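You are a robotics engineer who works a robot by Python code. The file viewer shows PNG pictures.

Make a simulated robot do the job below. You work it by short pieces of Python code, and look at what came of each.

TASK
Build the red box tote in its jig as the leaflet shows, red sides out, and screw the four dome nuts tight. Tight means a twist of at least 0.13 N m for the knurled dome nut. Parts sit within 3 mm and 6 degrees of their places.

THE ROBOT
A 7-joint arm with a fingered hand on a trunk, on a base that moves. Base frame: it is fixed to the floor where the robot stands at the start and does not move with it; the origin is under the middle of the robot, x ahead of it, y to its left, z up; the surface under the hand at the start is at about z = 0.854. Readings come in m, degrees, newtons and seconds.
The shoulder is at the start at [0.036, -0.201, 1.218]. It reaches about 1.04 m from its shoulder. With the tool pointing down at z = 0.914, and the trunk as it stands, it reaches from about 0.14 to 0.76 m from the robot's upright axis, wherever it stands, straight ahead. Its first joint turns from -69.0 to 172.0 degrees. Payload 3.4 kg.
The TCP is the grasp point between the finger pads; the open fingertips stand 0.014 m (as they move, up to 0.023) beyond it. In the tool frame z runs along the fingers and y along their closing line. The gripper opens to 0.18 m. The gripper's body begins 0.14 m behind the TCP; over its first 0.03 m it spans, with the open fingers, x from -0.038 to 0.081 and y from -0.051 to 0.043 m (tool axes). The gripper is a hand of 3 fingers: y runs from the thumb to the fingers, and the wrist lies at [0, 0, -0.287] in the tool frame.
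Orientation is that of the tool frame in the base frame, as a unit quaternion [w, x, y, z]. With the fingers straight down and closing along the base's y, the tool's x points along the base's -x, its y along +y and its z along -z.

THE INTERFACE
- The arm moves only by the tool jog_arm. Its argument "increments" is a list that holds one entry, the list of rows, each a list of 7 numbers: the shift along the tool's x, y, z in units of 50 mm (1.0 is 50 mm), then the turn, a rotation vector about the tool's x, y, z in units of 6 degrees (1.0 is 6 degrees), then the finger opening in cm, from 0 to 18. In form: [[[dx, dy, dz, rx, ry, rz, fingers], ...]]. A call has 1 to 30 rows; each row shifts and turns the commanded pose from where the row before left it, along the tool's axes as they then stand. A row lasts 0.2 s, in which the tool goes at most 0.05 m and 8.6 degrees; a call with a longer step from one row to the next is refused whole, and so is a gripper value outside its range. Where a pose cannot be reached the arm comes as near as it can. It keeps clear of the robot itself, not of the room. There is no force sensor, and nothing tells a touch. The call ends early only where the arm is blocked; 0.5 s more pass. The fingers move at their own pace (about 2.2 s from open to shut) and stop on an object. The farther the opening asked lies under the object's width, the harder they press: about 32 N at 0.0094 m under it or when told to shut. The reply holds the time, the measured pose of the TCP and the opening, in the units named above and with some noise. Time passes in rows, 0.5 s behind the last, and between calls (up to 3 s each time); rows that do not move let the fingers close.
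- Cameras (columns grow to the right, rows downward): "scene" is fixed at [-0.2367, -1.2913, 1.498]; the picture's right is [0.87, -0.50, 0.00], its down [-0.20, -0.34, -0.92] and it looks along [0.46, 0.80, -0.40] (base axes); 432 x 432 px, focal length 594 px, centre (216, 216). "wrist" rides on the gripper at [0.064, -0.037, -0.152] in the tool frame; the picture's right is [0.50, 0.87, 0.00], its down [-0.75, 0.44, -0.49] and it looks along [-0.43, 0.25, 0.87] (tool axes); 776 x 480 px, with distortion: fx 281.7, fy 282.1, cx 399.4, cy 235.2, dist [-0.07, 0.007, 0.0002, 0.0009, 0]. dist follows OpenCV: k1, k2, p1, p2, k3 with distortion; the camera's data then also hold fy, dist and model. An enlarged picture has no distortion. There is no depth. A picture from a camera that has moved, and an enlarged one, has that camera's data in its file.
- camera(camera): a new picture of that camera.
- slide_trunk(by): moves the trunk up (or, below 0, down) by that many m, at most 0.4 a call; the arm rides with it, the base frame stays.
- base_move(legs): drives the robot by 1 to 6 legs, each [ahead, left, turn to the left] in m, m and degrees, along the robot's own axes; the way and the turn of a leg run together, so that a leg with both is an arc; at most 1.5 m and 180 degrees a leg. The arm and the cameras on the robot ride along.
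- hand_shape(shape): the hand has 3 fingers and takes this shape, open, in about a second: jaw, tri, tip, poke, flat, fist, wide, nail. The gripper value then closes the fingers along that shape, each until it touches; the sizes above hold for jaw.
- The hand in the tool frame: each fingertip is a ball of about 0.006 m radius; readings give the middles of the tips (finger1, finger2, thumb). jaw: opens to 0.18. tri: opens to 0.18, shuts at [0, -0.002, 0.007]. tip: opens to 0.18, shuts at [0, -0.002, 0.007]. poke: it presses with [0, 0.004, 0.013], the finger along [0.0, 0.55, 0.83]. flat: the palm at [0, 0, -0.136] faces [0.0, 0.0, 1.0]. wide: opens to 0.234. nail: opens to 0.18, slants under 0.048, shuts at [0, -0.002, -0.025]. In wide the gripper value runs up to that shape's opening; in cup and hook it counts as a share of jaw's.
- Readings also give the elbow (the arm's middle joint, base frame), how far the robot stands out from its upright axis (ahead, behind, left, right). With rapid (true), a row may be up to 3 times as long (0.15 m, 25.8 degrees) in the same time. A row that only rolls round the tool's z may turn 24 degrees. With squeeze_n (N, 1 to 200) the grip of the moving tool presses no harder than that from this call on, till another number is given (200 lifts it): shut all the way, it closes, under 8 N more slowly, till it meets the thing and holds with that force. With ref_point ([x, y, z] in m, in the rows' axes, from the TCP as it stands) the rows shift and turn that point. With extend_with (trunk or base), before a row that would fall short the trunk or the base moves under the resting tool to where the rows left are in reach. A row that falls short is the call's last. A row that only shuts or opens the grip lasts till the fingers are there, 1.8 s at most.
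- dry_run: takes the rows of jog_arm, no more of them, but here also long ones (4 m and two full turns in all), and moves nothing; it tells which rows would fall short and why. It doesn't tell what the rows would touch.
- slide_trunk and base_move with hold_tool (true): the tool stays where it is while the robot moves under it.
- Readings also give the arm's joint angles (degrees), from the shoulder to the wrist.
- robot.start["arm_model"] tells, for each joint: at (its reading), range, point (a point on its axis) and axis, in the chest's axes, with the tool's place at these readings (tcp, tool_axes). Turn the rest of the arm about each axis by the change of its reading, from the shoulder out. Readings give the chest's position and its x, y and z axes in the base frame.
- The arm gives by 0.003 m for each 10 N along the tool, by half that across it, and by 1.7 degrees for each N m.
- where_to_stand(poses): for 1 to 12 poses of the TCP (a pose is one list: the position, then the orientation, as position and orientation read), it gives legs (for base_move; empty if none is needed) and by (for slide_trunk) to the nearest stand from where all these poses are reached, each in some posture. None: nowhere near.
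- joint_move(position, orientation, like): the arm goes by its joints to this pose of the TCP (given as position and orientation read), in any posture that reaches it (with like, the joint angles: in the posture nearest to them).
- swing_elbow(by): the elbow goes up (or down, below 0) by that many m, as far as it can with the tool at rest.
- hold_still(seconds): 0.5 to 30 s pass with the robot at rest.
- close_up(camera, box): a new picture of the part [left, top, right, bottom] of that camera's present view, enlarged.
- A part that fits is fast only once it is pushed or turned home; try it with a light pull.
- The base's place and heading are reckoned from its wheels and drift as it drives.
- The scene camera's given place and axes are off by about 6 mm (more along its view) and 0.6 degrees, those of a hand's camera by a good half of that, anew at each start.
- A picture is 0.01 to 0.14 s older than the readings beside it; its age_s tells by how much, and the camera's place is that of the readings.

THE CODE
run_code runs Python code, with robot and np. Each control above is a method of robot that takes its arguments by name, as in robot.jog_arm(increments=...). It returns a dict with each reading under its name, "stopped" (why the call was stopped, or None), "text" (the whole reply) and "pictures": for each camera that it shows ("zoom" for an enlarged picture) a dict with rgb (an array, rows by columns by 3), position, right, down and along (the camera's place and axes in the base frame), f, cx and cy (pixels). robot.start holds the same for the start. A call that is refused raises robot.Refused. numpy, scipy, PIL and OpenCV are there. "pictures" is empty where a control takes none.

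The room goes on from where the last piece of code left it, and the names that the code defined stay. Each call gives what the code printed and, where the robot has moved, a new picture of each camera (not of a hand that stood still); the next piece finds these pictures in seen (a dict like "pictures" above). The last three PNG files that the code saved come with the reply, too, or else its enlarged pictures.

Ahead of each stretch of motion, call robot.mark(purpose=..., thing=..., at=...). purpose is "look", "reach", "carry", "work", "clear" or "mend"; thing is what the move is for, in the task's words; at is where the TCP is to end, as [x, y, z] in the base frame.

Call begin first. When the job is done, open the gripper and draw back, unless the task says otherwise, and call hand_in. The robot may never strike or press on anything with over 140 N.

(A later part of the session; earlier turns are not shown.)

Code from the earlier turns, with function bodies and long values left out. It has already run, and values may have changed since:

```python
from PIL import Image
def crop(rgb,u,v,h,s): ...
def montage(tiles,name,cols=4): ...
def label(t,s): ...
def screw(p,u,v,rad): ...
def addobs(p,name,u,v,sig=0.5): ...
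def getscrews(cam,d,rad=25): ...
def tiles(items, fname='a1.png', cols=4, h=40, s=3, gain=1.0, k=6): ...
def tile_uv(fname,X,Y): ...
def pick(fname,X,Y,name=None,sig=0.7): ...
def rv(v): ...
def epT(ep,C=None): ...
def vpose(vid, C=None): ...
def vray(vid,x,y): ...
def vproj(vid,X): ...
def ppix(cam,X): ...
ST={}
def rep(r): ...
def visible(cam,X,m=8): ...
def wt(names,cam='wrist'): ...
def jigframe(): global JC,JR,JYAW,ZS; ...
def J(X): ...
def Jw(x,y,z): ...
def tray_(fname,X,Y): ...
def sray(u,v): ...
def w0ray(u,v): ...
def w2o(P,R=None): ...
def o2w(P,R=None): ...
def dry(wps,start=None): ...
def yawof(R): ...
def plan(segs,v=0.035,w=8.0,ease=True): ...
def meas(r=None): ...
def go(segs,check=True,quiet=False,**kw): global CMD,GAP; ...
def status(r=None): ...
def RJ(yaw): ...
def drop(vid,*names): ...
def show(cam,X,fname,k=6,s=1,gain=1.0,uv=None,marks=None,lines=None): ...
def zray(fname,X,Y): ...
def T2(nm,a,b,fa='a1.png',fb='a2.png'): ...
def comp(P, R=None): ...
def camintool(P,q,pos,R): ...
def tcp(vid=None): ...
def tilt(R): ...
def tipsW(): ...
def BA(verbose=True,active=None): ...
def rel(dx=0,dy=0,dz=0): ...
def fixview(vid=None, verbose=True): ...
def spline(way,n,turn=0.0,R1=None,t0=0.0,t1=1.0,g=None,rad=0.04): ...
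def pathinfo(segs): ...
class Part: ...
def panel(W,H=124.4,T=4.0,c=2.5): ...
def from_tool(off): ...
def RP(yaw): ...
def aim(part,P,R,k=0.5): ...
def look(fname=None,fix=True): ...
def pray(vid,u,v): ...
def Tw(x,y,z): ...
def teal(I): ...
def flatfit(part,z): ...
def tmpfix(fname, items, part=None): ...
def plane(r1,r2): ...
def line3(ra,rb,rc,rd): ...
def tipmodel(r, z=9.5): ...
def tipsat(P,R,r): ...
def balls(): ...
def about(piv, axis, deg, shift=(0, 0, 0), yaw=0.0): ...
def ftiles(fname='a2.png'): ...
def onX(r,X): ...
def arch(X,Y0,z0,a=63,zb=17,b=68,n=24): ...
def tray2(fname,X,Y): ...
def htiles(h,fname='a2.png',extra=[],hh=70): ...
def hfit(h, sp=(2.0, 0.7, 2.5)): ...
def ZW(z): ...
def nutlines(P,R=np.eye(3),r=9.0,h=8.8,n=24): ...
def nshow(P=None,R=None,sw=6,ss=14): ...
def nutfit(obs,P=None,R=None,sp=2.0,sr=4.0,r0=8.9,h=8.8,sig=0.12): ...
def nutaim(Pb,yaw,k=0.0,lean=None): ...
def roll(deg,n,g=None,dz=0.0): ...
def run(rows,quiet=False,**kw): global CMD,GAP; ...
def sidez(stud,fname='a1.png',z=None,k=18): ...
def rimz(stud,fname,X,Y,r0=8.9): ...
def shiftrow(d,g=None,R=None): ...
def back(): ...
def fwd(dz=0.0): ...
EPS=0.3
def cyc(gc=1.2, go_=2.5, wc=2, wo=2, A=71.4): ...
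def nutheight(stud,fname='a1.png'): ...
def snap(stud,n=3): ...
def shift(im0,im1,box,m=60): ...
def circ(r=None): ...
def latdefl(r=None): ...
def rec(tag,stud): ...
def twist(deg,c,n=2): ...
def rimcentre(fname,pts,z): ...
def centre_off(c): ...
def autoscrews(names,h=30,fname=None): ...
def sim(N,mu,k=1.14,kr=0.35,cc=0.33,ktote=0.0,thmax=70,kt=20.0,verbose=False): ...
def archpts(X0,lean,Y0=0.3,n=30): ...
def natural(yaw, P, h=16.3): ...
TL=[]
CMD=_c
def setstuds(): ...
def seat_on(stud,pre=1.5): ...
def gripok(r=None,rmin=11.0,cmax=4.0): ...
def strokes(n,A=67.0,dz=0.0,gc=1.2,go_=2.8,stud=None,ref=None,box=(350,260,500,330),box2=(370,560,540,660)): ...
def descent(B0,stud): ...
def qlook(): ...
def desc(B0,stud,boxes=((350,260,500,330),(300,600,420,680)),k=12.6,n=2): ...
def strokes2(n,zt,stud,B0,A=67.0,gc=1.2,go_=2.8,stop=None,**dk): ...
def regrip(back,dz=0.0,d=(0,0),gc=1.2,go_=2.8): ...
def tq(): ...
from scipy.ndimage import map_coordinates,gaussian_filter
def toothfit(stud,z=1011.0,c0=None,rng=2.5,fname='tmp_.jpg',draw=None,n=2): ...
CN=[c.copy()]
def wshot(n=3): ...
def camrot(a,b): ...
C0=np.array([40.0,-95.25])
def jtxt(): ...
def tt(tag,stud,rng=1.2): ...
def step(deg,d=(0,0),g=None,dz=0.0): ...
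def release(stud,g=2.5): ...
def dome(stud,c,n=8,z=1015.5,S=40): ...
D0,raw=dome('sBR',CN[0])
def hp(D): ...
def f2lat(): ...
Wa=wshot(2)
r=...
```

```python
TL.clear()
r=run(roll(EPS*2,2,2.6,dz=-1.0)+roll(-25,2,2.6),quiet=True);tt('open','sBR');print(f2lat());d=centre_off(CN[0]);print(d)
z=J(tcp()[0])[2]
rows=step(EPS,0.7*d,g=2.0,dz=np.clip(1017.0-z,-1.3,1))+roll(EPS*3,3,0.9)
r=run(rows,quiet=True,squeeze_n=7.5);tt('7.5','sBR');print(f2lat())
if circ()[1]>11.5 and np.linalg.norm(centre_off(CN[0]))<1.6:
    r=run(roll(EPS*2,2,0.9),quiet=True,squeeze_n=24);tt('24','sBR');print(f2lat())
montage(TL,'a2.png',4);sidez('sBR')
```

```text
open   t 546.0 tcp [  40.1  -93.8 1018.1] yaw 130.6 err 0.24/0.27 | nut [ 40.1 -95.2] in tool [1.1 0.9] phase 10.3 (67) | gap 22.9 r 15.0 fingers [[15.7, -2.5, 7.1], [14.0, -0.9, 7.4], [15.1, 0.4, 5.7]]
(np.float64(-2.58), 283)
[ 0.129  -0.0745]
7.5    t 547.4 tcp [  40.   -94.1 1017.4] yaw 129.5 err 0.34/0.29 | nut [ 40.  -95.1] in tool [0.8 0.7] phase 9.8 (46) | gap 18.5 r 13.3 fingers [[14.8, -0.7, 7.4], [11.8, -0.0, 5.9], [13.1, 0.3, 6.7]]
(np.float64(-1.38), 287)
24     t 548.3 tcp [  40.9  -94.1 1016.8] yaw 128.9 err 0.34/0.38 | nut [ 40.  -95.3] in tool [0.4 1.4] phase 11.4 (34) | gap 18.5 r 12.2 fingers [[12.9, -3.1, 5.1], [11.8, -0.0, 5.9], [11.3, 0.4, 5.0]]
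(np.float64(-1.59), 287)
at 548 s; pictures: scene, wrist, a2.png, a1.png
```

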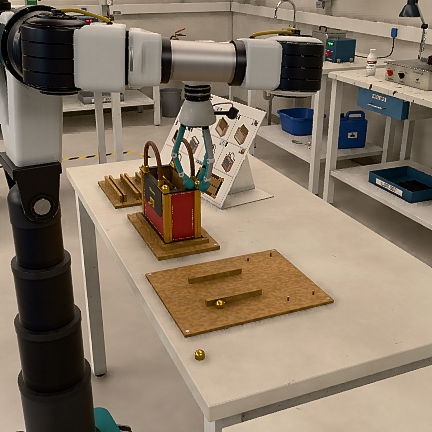

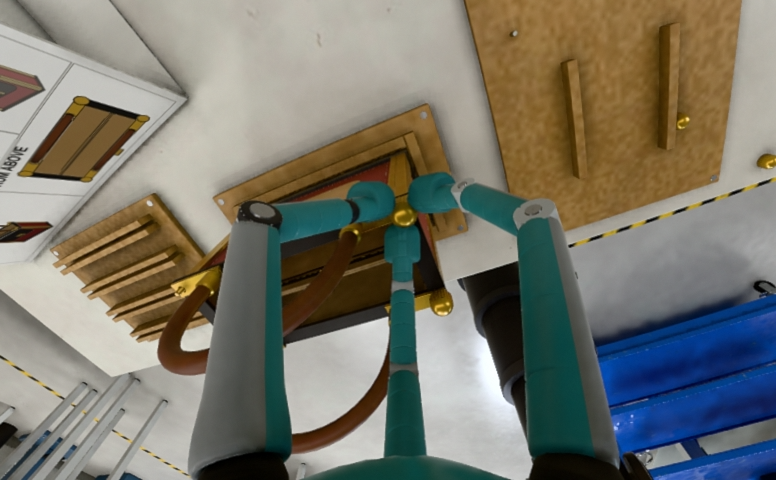

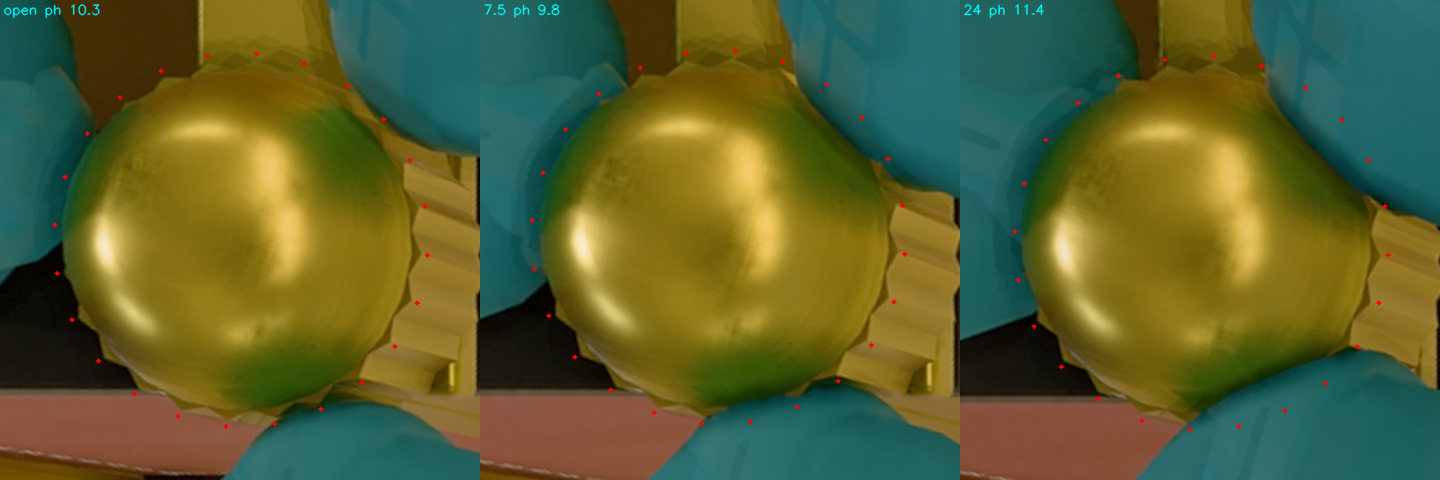

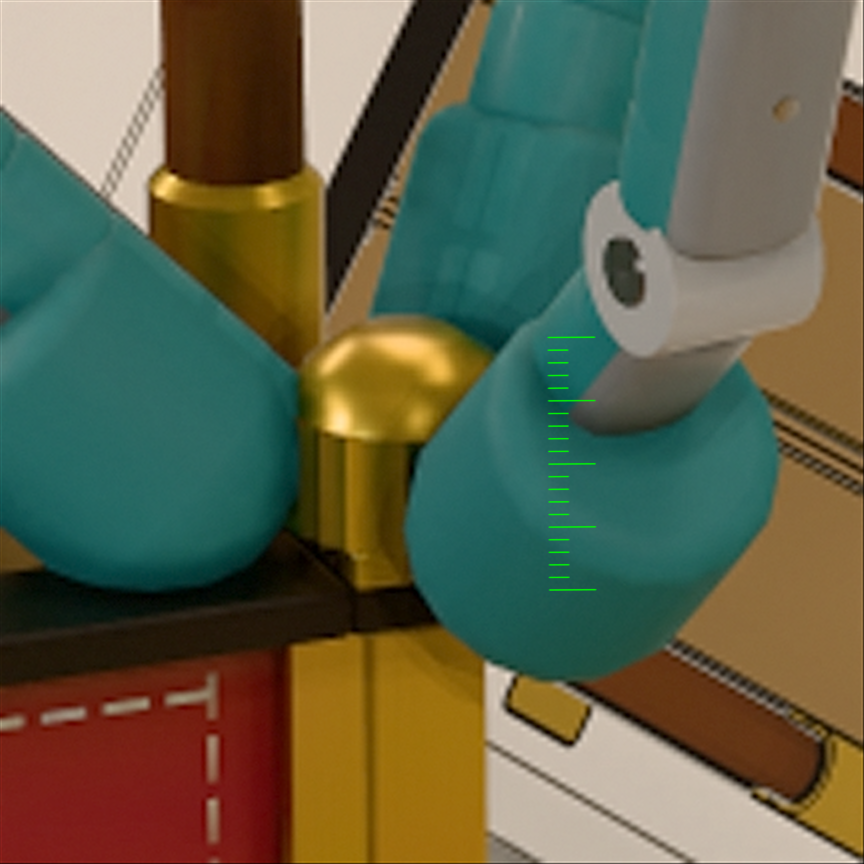

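```python
for i in range(3):
    d=np.clip(C0-CN[0],-1.2,1.2)
    r=run(step(7,d),quiet=True);tt('+%d'%(7*i+7),'sBR');print(f2lat(),jtxt())
    L=latdefl()
    if circ()[1]<9.5 or abs(L[0][1]-L[1][1])>6 or np.linalg.norm(C0-CN[0])>2.5: break
montage(TL[-4:],'a2.png',4)
```

```text
+7     t 549.1 tcp [  40.6  -93.5 1016.7] yaw 121.8 err 0.21/0.19 | nut [ 39.9 -95.4] in tool [1.3 1.7] phase 10.6 (33) | gap 19.0 r 11.4 fingers [[12.8, -3.9, 5.8], [10.5, -2.2, 5.6], [10.0, 0.5, 5.5]]
(np.float64(-3.22), 287) [86.1, 23.3, -94.6, 106.2, -95.5, 84.8, 58.7]
+14    t 550.0 tcp [  41.5  -94.2 1016.7] yaw 115.1 err 0.50/0.35 | nut [ 40.1 -95.8] in tool [0.9 2. ] phase 9.0 (32) | gap 18.3 r 11.4 fingers [[12.8, -3.9, 5.8], [10.4, -3.4, 5.5], [10.0, 0.5, 5.5]]
(np.float64(-3.89), 287) [85.9, 23.4, -94.3, 106.1, -95.6, 85.1, 65.2]
+21    t 550.8 tcp [  40.9  -95.5 1016.8] yaw 108.1 err 0.46/0.34 | nut [ 39.7 -95.6] in tool [-0.3  1.1] phase 4.3 (31) | gap 19.2 r 11.8 fingers [[12.1, 3.3, 6.0], [11.9, -1.9, 7.1], [11.1, 0.6, 5.8]]
(np.float64(-2.97), 286) [86.8, 23.1, -95.0, 106.2, -95.1, 84.9, 72.6]
at 551 s; pictures: scene, wrist, a2.png
```

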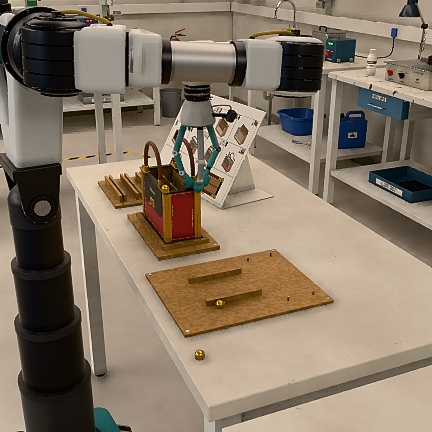

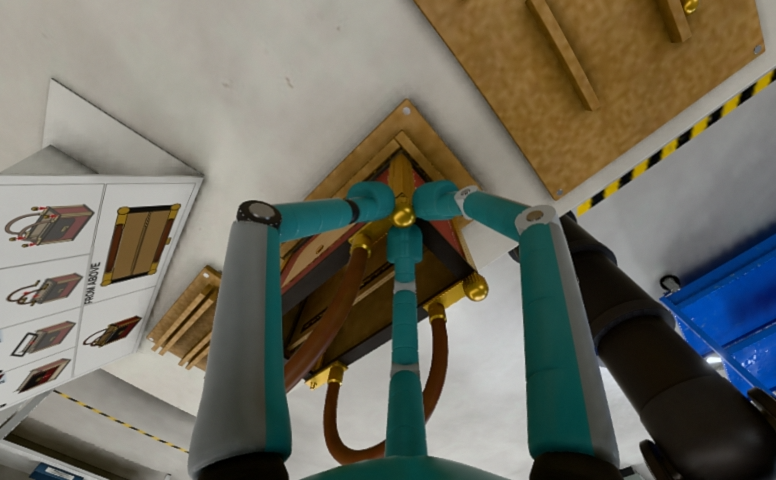

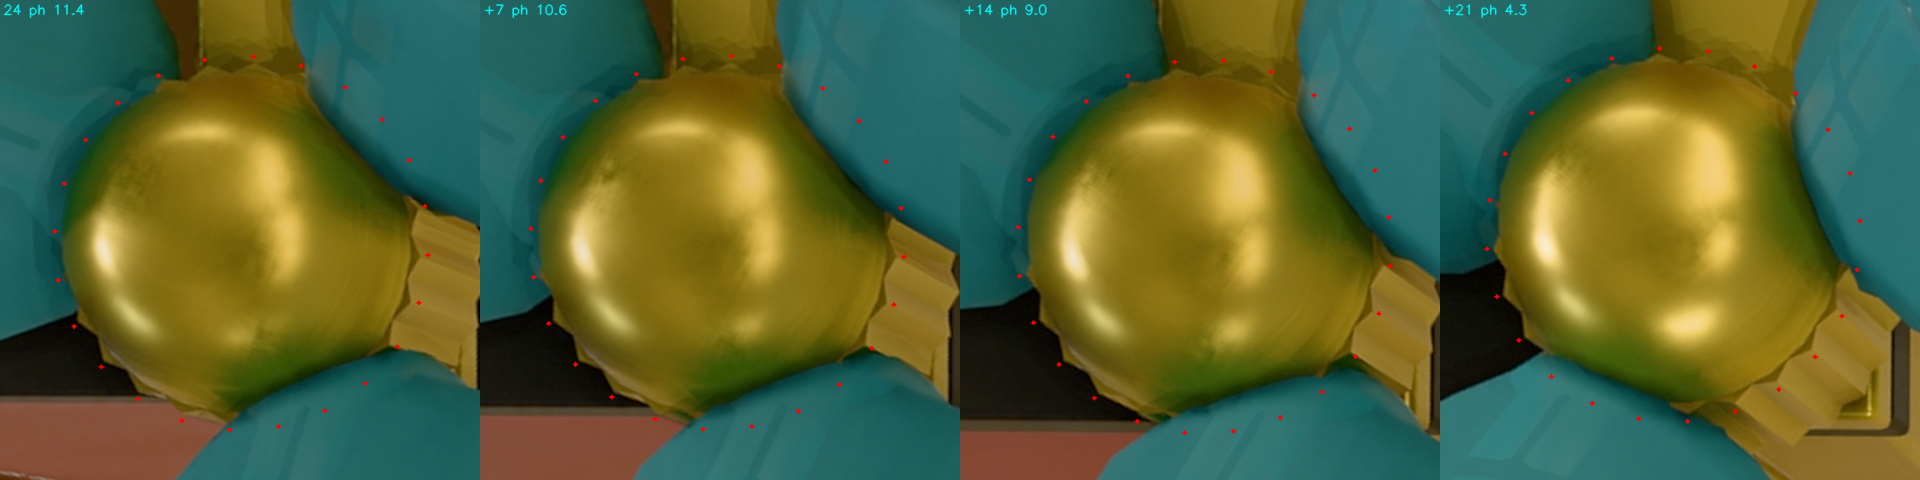

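```python
def release(stud,g=2.8):
    W0=wshot();q0=jtxt();Rw=tcp()[1];Pw=tcp()[0]
    r=run([[0,0,0,0,0,0,g]],quiet=True);W1=wshot();x,n=camrot(W0,W1)
    sh=Rw@x[3:];rad=(Pw-o2w(np.array(r['chest position'])+[0.036,-0.2,0]))[:2];tg=(rad[0]*sh[1]-rad[1]*sh[0])/np.dot(rad,rad)/1000
    print('spring-back deg',x[:3],'shift',x[3:],'=> N m %.3f, with the arm swing taken out %.3f'%(x[2]/1.7,(x[2]+np.degrees(tg))/1.7));print(q0,jtxt(),sep='\n')
    tt('open',stud);return x
x=release('sBR',2.9);print(f2lat());montage(TL[-2:],'a2.png',2);sidez('sBR')
```

```text
spring-back deg [ 0.054 -0.119  0.135] shift [-1.288  0.242 -0.087] => N m 0.079, with the arm swing taken out 0.181
[86.8, 23.1, -95.0, 106.2, -95.1, 84.9, 72.6]
[86.7, 23.1, -95.0, 106.3, -95.2, 84.8, 72.8]
open   t 551.9 tcp [  40.3  -94.  1016.7] yaw 107.9 err 0.28/0.25 | nut [ 41.3 -96.1] in tool [ 2.3 -0.3] phase 8.5 (67) | gap 29.0 r 20.9 fingers [[20.6, -0.2, 7.0], [21.0, 0.4, 7.0], [21.1, -0.0, 6.8]]
(np.float64(-1.31), 275)
at 552 s; pictures: scene, wrist, a2.png, a1.png
```

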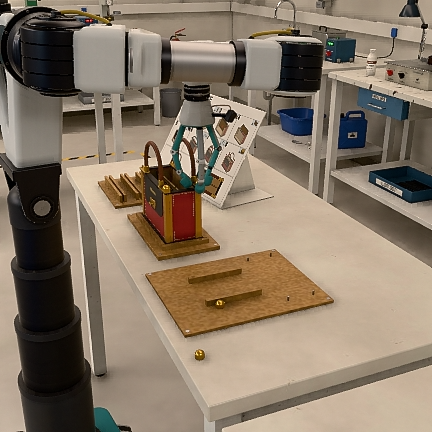

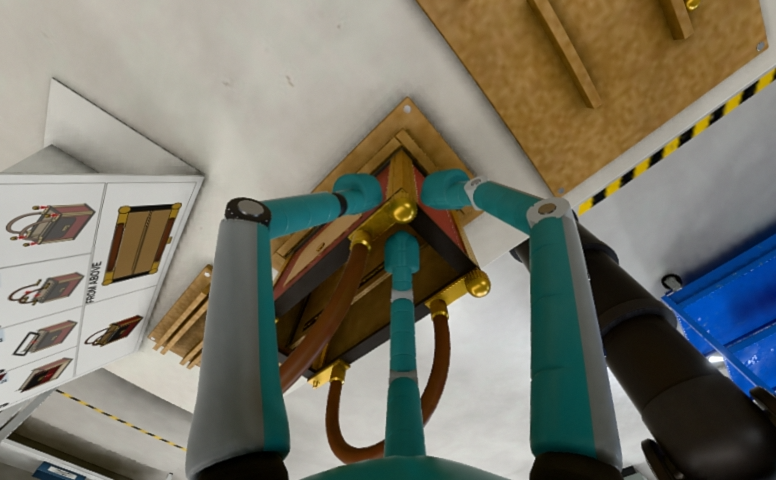

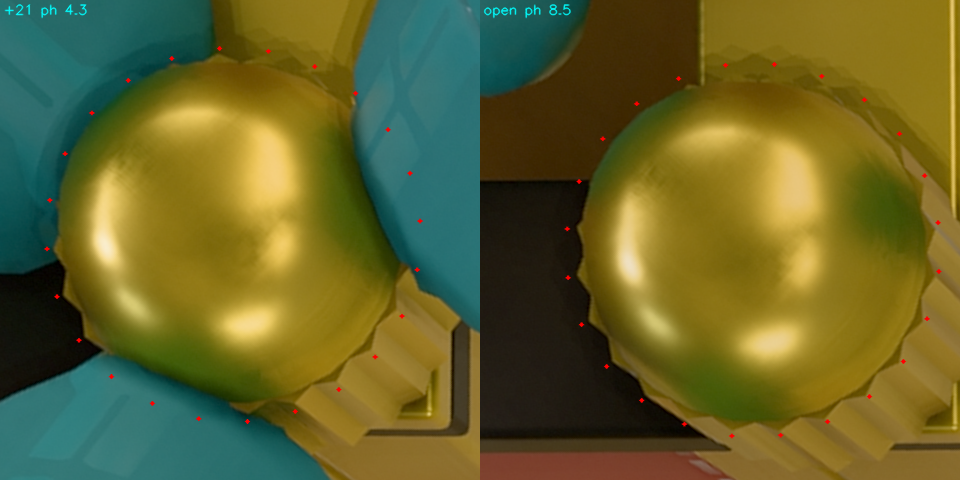

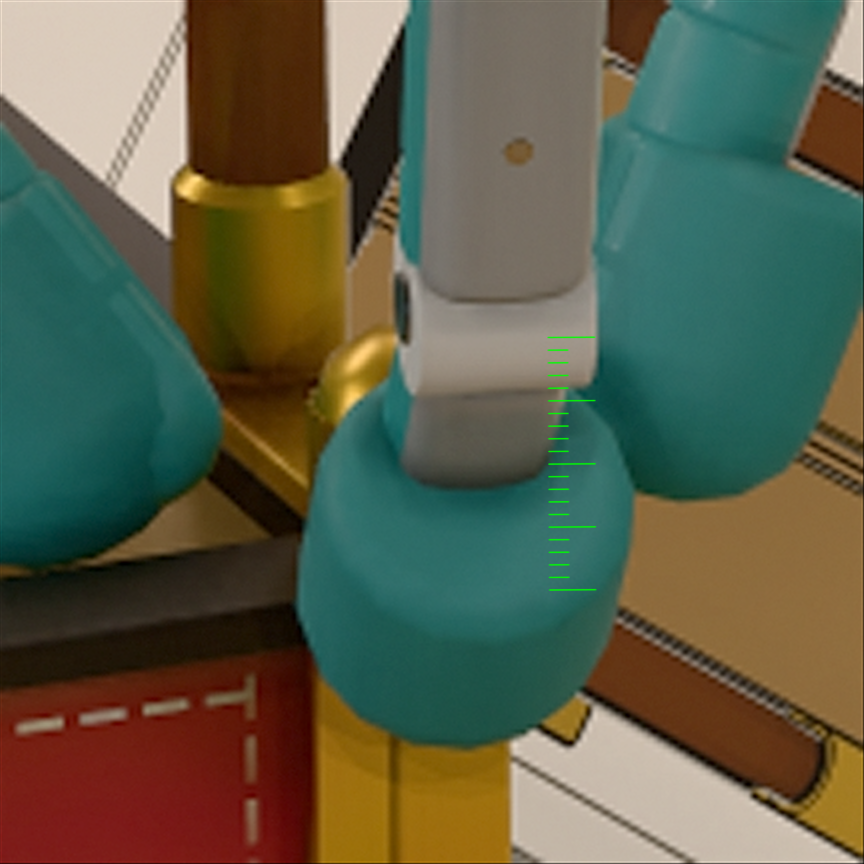

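```python
def deepgrip(stud,back,sq,zt=1017.0,g=0.9):
    d=centre_off(CN[0]);z=J(tcp()[0])[2]
    if back:
        a=np.clip(back,-7,7);rest=back-a;n=int(np.ceil(abs(rest)/22))
        run(step(-a,0.8*d,g=2.8,dz=np.clip(zt+1.0-z,-1.5,1.5))+(roll(-rest,n,2.8) if n else []),quiet=True);tt('open',stud,rng=2.2)
    d=centre_off(CN[0]);z=J(tcp()[0])[2];c0=CN[0].copy()
    run(step(EPS,0.7*d,g=2.1,dz=np.clip(zt-z,-1.5,1))+roll(EPS*3,3,g),quiet=True,squeeze_n=7.5);tt('7.5',stud);print(f2lat())
    if circ()[1]>11.5 and np.linalg.norm(centre_off(CN[0]))<1.6:
        run(roll(EPS,1,g),quiet=True,squeeze_n=sq);tt('%g'%sq,stud);print(f2lat());return c0
    print('grip not good');return None
TL.clear()
C0=deepgrip('sBR',27,24)
if C0 is not None:
    for i in range(3):
        d=np.clip(C0-CN[0],-1.2,1.2)
        r=run(step(8,d),quiet=True);tt('+%d'%(8*i+8),'sBR');print(f2lat(),jtxt())
        L=latdefl()
        if circ()[1]<9.5 or abs(L[0][1]-L[1][1])>7 or np.linalg.norm(C0-CN[0])>2.5: break
montage(TL,'a2.png',3)
```

```text
open   t 552.9 tcp [  41.9  -93.8 1017.9] yaw 134.5 err -0.09/-0.09 | nut [ 41.5 -96.2] in tool [1.5 2. ] phase 7.4 (72) | gap 29.1 r 20.9 fingers [[20.6, -0.2, 7.0], [21.0, 0.4, 7.0], [21.1, -0.0, 6.8]]
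7.5    t 554.3 tcp [  42.3  -95.5 1017.2] yaw 133.5 err 0.13/0.14 | nut [ 41.5 -96.2] in tool [-0.   1.1] phase 7.3 (45) | gap 16.5 r 13.4 fingers [[13.5, -1.6, 7.3], [13.3, 0.4, 6.5], [13.3, 0.2, 5.5]]
(np.float64(-1.13), 285)
24     t 555.8 tcp [  41.8  -95.8 1016.8] yaw 133.4 err 0.26/0.39 | nut [ 40.7 -96.7] in tool [-0.1  1.4] phase 13.2 (27) | gap 16.9 r 12.2 fingers [[12.9, -1.2, 6.0], [12.7, 0.8, 6.7], [10.6, 0.5, 5.4]]
(np.float64(-0.63), 285)
+8     t 556.5 tcp [  41.7  -94.9 1016.9] yaw 125.1 err 0.03/0.03 | nut [ 40.3 -96.5] in tool [0.5 2.1] phase 7.6 (35) | gap 16.9 r 11.5 fingers [[12.3, -1.9, 5.9], [12.2, -1.0, 5.8], [9.4, -0.7, 5.5]]
(np.float64(-2.62), 286) [86.8, 23.3, -95.0, 106.4, -95.3, 84.7, 55.5]
+16    t 558.2 tcp [  43.1  -94.9 1017.2] yaw 117.3 err 0.22/0.24 | nut [ 40.8 -96.7] in tool [0.6 2.9] phase 4.8 (33) | gap 16.6 r 12.0 fingers [[13.0, -1.9, 5.8], [13.0, -1.6, 5.6], [9.4, -0.7, 5.5]]
(np.float64(-2.9), 286) [86.5, 23.4, -94.6, 106.0, -95.2, 85.0, 62.8]
+24    t 559.0 tcp [  44.6  -95.1 1017.9] yaw 109.5 err 0.42/0.63 | nut [ 42.  -95.5] in tool [-0.5  2.6] phase 13.1 (26) | gap 16.4 r 11.7 fingers [[11.3, -1.7, 6.5], [13.8, -1.9, 7.1], [9.3, -0.7, 4.5]]
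(np.float64(-3.22), 283) [86.2, 23.5, -94.2, 105.8, -95.2, 85.3, 70.1]
at 559 s; pictures: scene, wrist, a2.png
```

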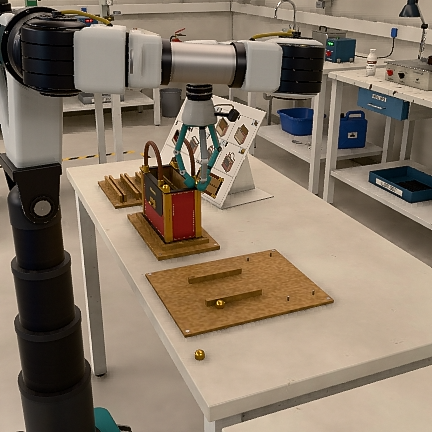

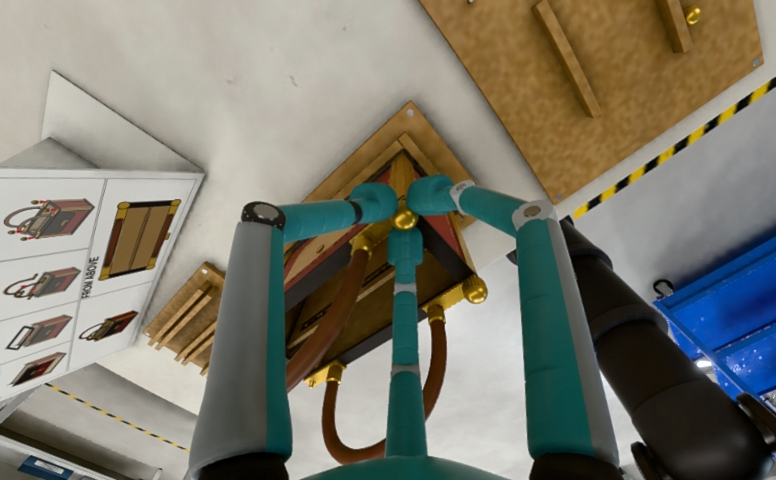

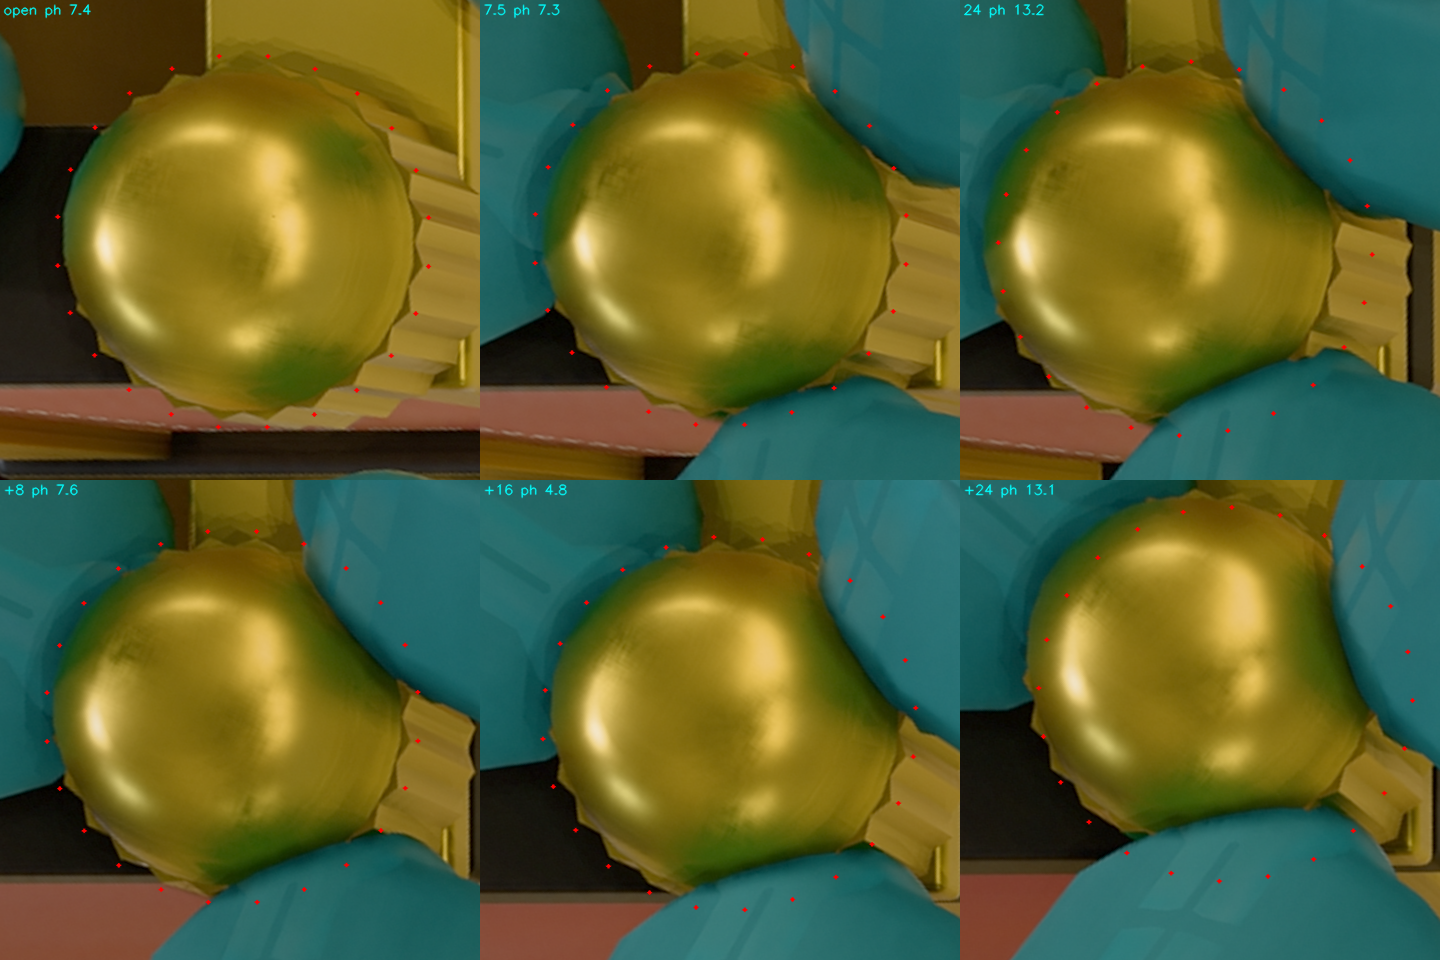

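```python
TL.clear();CN[0]=np.array([41.0,-94.3]);tt('load','sBR',rng=0.5);sidez('sBR','a3.png')
W0=wshot();q0=jtxt()
r=run([[0,0,0,0,0,0,0.9]]*2,quiet=True,squeeze_n=4);W1=wshot();print(camrot(W0,W1),q0,jtxt(),sep='\n')
tt('eased','sBR',rng=1.5);print(f2lat())
montage(TL,'a2.png',3);sidez('sBR')
```

```text
load   t 559.0 tcp [  44.7  -95.1 1017.8] yaw 109.5 err 0.42/0.63 | nut [ 41.1 -94.4] in tool [-1.8  3.2] phase 3.5 (31) | gap 16.4 r 11.7 fingers [[11.3, -1.7, 6.5], [13.8, -1.9, 7.1], [9.3, -0.7, 4.5]]
(array([ 0.249, -0.139,  0.19 , -4.117,  0.71 , -2.953]), 276)
[86.2, 23.5, -94.2, 105.8, -95.2, 85.3, 70.1]
[86.3, 23.2, -94.0, 105.6, -95.0, 85.2, 70.6]
eased  t 560.1 tcp [  43.6  -91.1 1020.6] yaw 109.2 err 0.09/0.22 | nut [ 42.2 -95.2] in tool [3.4 2.6] phase 12.9 (10) | gap 9.1 r 15.1 fingers [[-3.3, 10.8, 1.5], [1.0, 6.2, 3.7], [7.4, -0.7, 6.1]]
(np.float64(2.45), 265)
at 560 s; pictures: scene, wrist, a3.png, a2.png, a1.png
```

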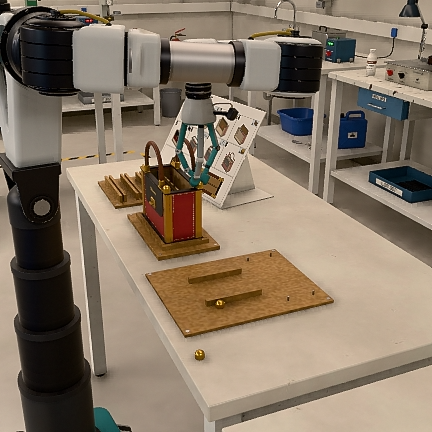

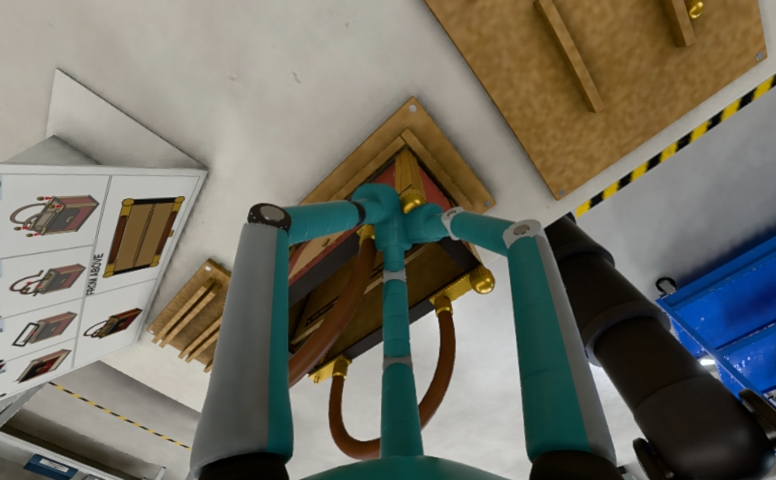

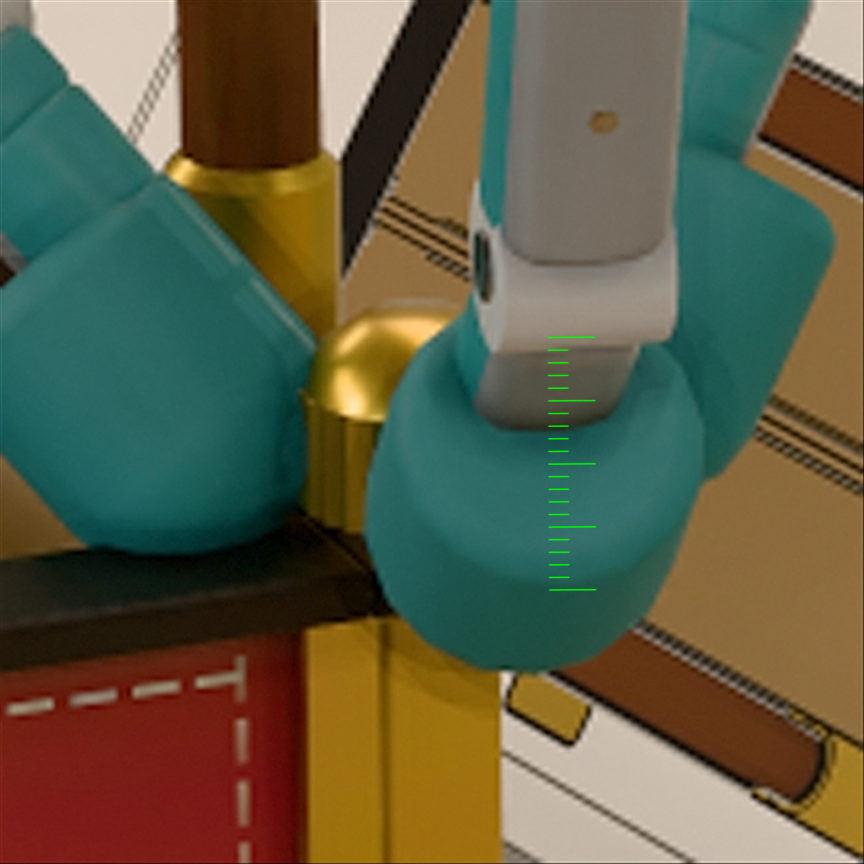

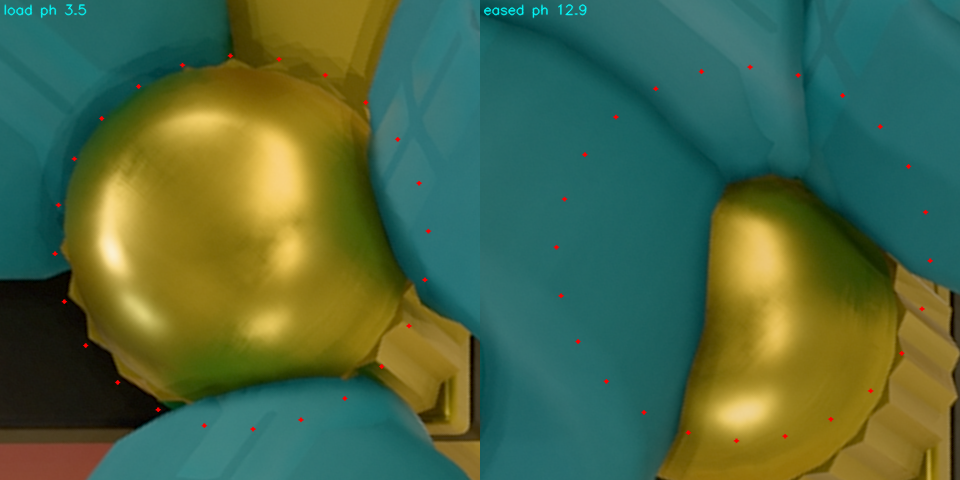

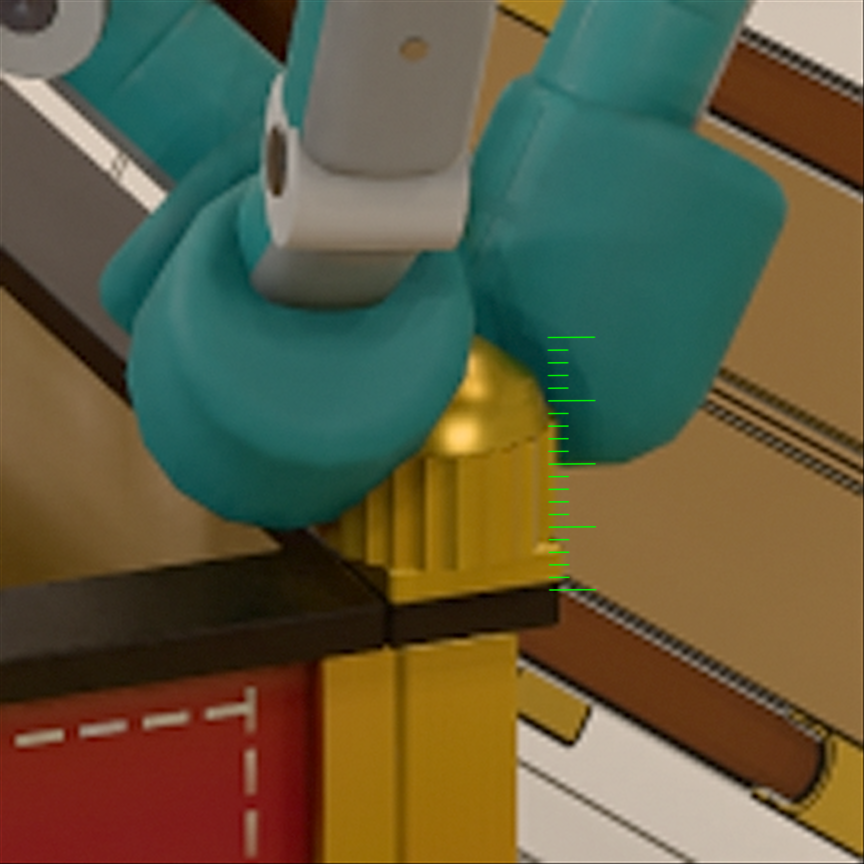

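```python
robot.mark(purpose="mend",thing="dome nut",at=[float(v) for v in w2o(rel(0,0,17))])
r=run(step(0,(0,0),dz=7)+step(0,(0,0),dz=8)+step(0,(0,0),dz=2,g=2.8)+roll(EPS,1,2.8),quiet=True)
TL.clear();CN[0]=np.array([42.0,-96.5]);tt('off','sBR',rng=2.5);tt('off','sBR');print(f2lat())
montage(TL,'a2.png',3);sidez('sBR');show('scene',Jw(10,-97,856),'a3.png',k=7,s=2,gain=1.3)
```

```text
off    t 562.1 tcp [  44.1  -94.1 1035.3] yaw 109.3 err 0.47/0.52 | nut [ 41.5 -96.5] in tool [1.5 3.3] phase 3.7 (75) | gap 28.8 r 20.4 fingers [[20.9, -0.8, 7.6], [20.4, 0.2, 7.8], [20.0, 0.9, 7.2]]
off    t 562.1 tcp [  44.1  -94.1 1035.3] yaw 109.3 err 0.47/0.52 | nut [ 41.5 -96.5] in tool [1.5 3.3] phase 3.5 (75) | gap 28.8 r 20.4 fingers [[20.9, -0.8, 7.6], [20.4, 0.2, 7.8], [20.0, 0.9, 7.2]]
(np.float64(-1.34), 274)
at 562 s; pictures: scene, wrist, a2.png, a1.png, a3.png
```

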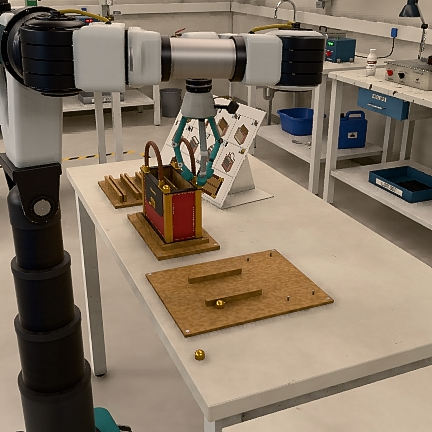

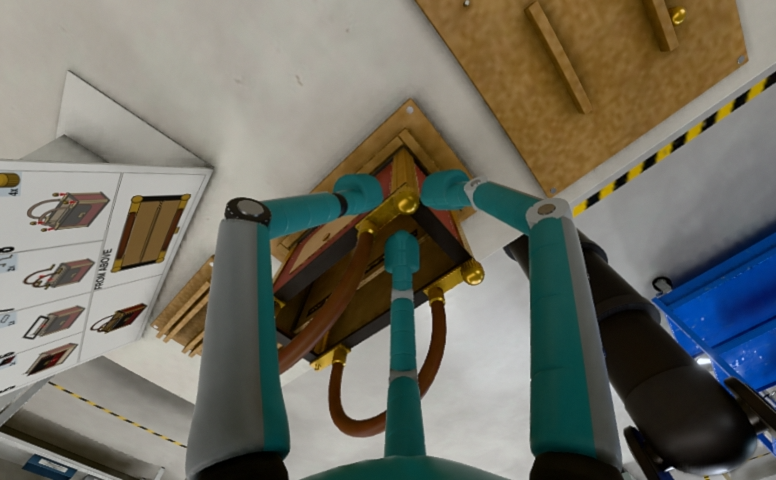

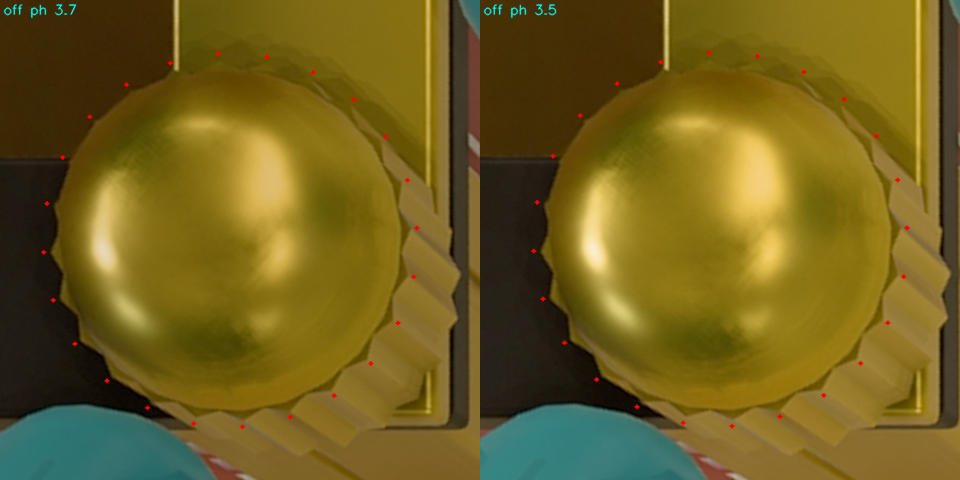

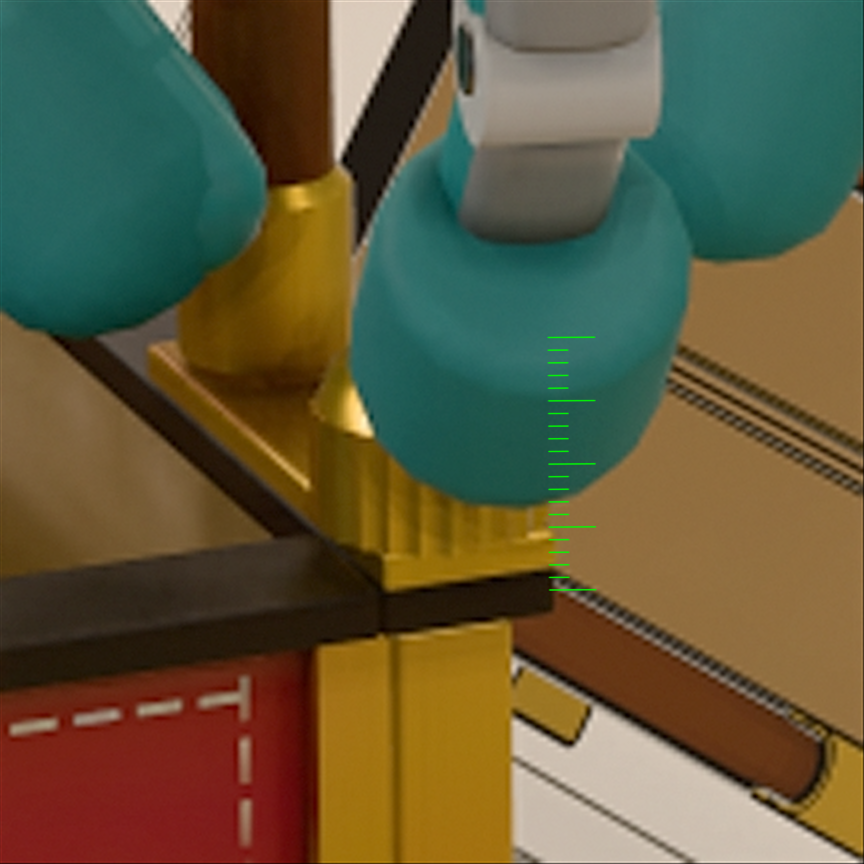

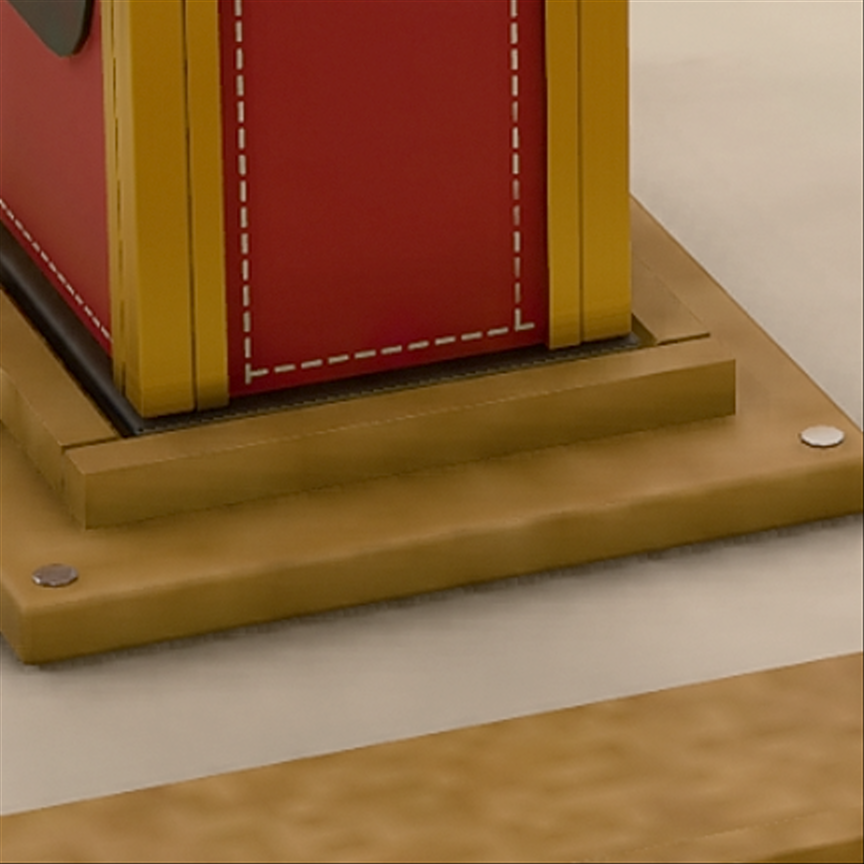

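```python
D1,raw=dome('sBR',CN[0],n=8)
def hp(D):
    L=np.log(np.maximum(D,0).sum(2)+20);h=gaussian_filter(L,1.2)-gaussian_filter(L,7);return np.clip(128+h*3500,0,255).astype(np.uint8)
Image.fromarray(np.hstack([hp(D0),hp(D1)])).save('a1.png')
```

```text
at 562 s; pictures: a1.png
```

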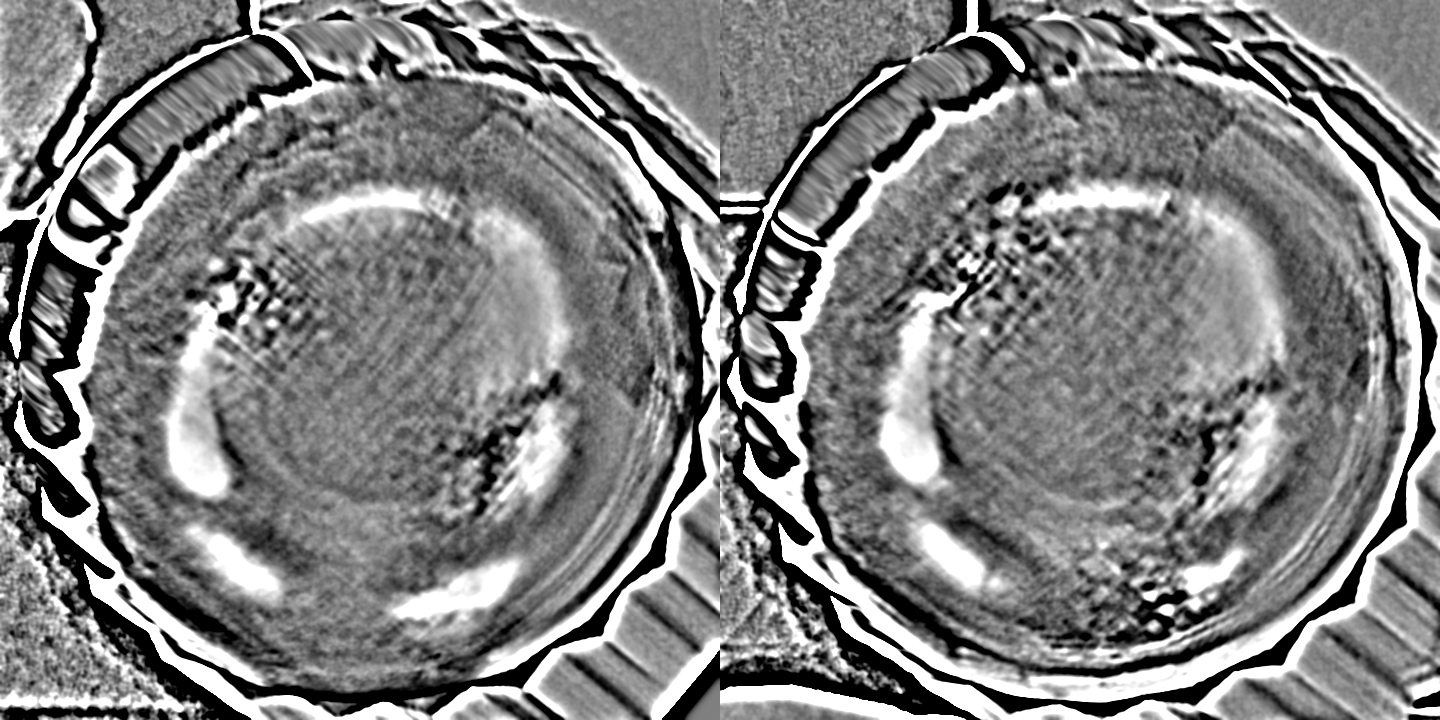

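```python
def tilted(yaw,az,ang):
    u=JR@np.array([np.cos(np.radians(az)),np.sin(np.radians(az)),0]);return rv(np.radians(ang)*np.cross(u,[0,0,1.]))@RJ(yaw)
def grippose(c,yaw,az,ang,zt):
    R=tilted(yaw,az,ang);return Jw(c[0],c[1],zt-9.3)-R@np.array([0.95,1.0,9.3])/1000,R
def centre_off(c):
    Pm,Rm=tcp();nat=J(Pm+Rm@np.array([0.95,1.0,9.3])/1000)[:2];return np.array(c)-nat
print(jtxt(),J(o2w(*CMD)[0]).round(1),J(tcp()[0]).round(1))
P,R=grippose(CN[0],128,145,4,1017.0);err=tcp()[0]-o2w(*CMD)[0];err[2]=0
robot.mark(purpose="reach",thing="dome nut",at=w2o(P).tolist())
TL.clear()
r=go([dict(P=P-0.8*err+[0,0,0.009],R=R,n=3,ease=False),dict(P=P-0.8*err,n=2,ease=False)],quiet=True);tt('open','sBR');print(centre_off(CN[0]),f2lat())
montage(TL,'a2.png',3);sidez('sBR')
```

```text
[88.2, 23.4, -94.0, 106.0, -93.2, 85.8, 70.7] [  42.4  -95.6 1035.1] [  44.1  -94.1 1035.3]
open   t 563.5 tcp [  41.7  -95.4 1016.7] yaw 128.2 err 0.25/0.15 | nut [ 41.4 -96.5] in tool [1.1 0.9] phase 3.5 (68) | gap 28.8 r 20.4 fingers [[20.9, -0.8, 7.6], [20.4, 0.2, 7.8], [20.0, 0.9, 7.2]]
[ 0.358  -0.1838] (np.float64(-1.38), 277)
at 564 s; pictures: scene, wrist, a2.png, a1.png
```

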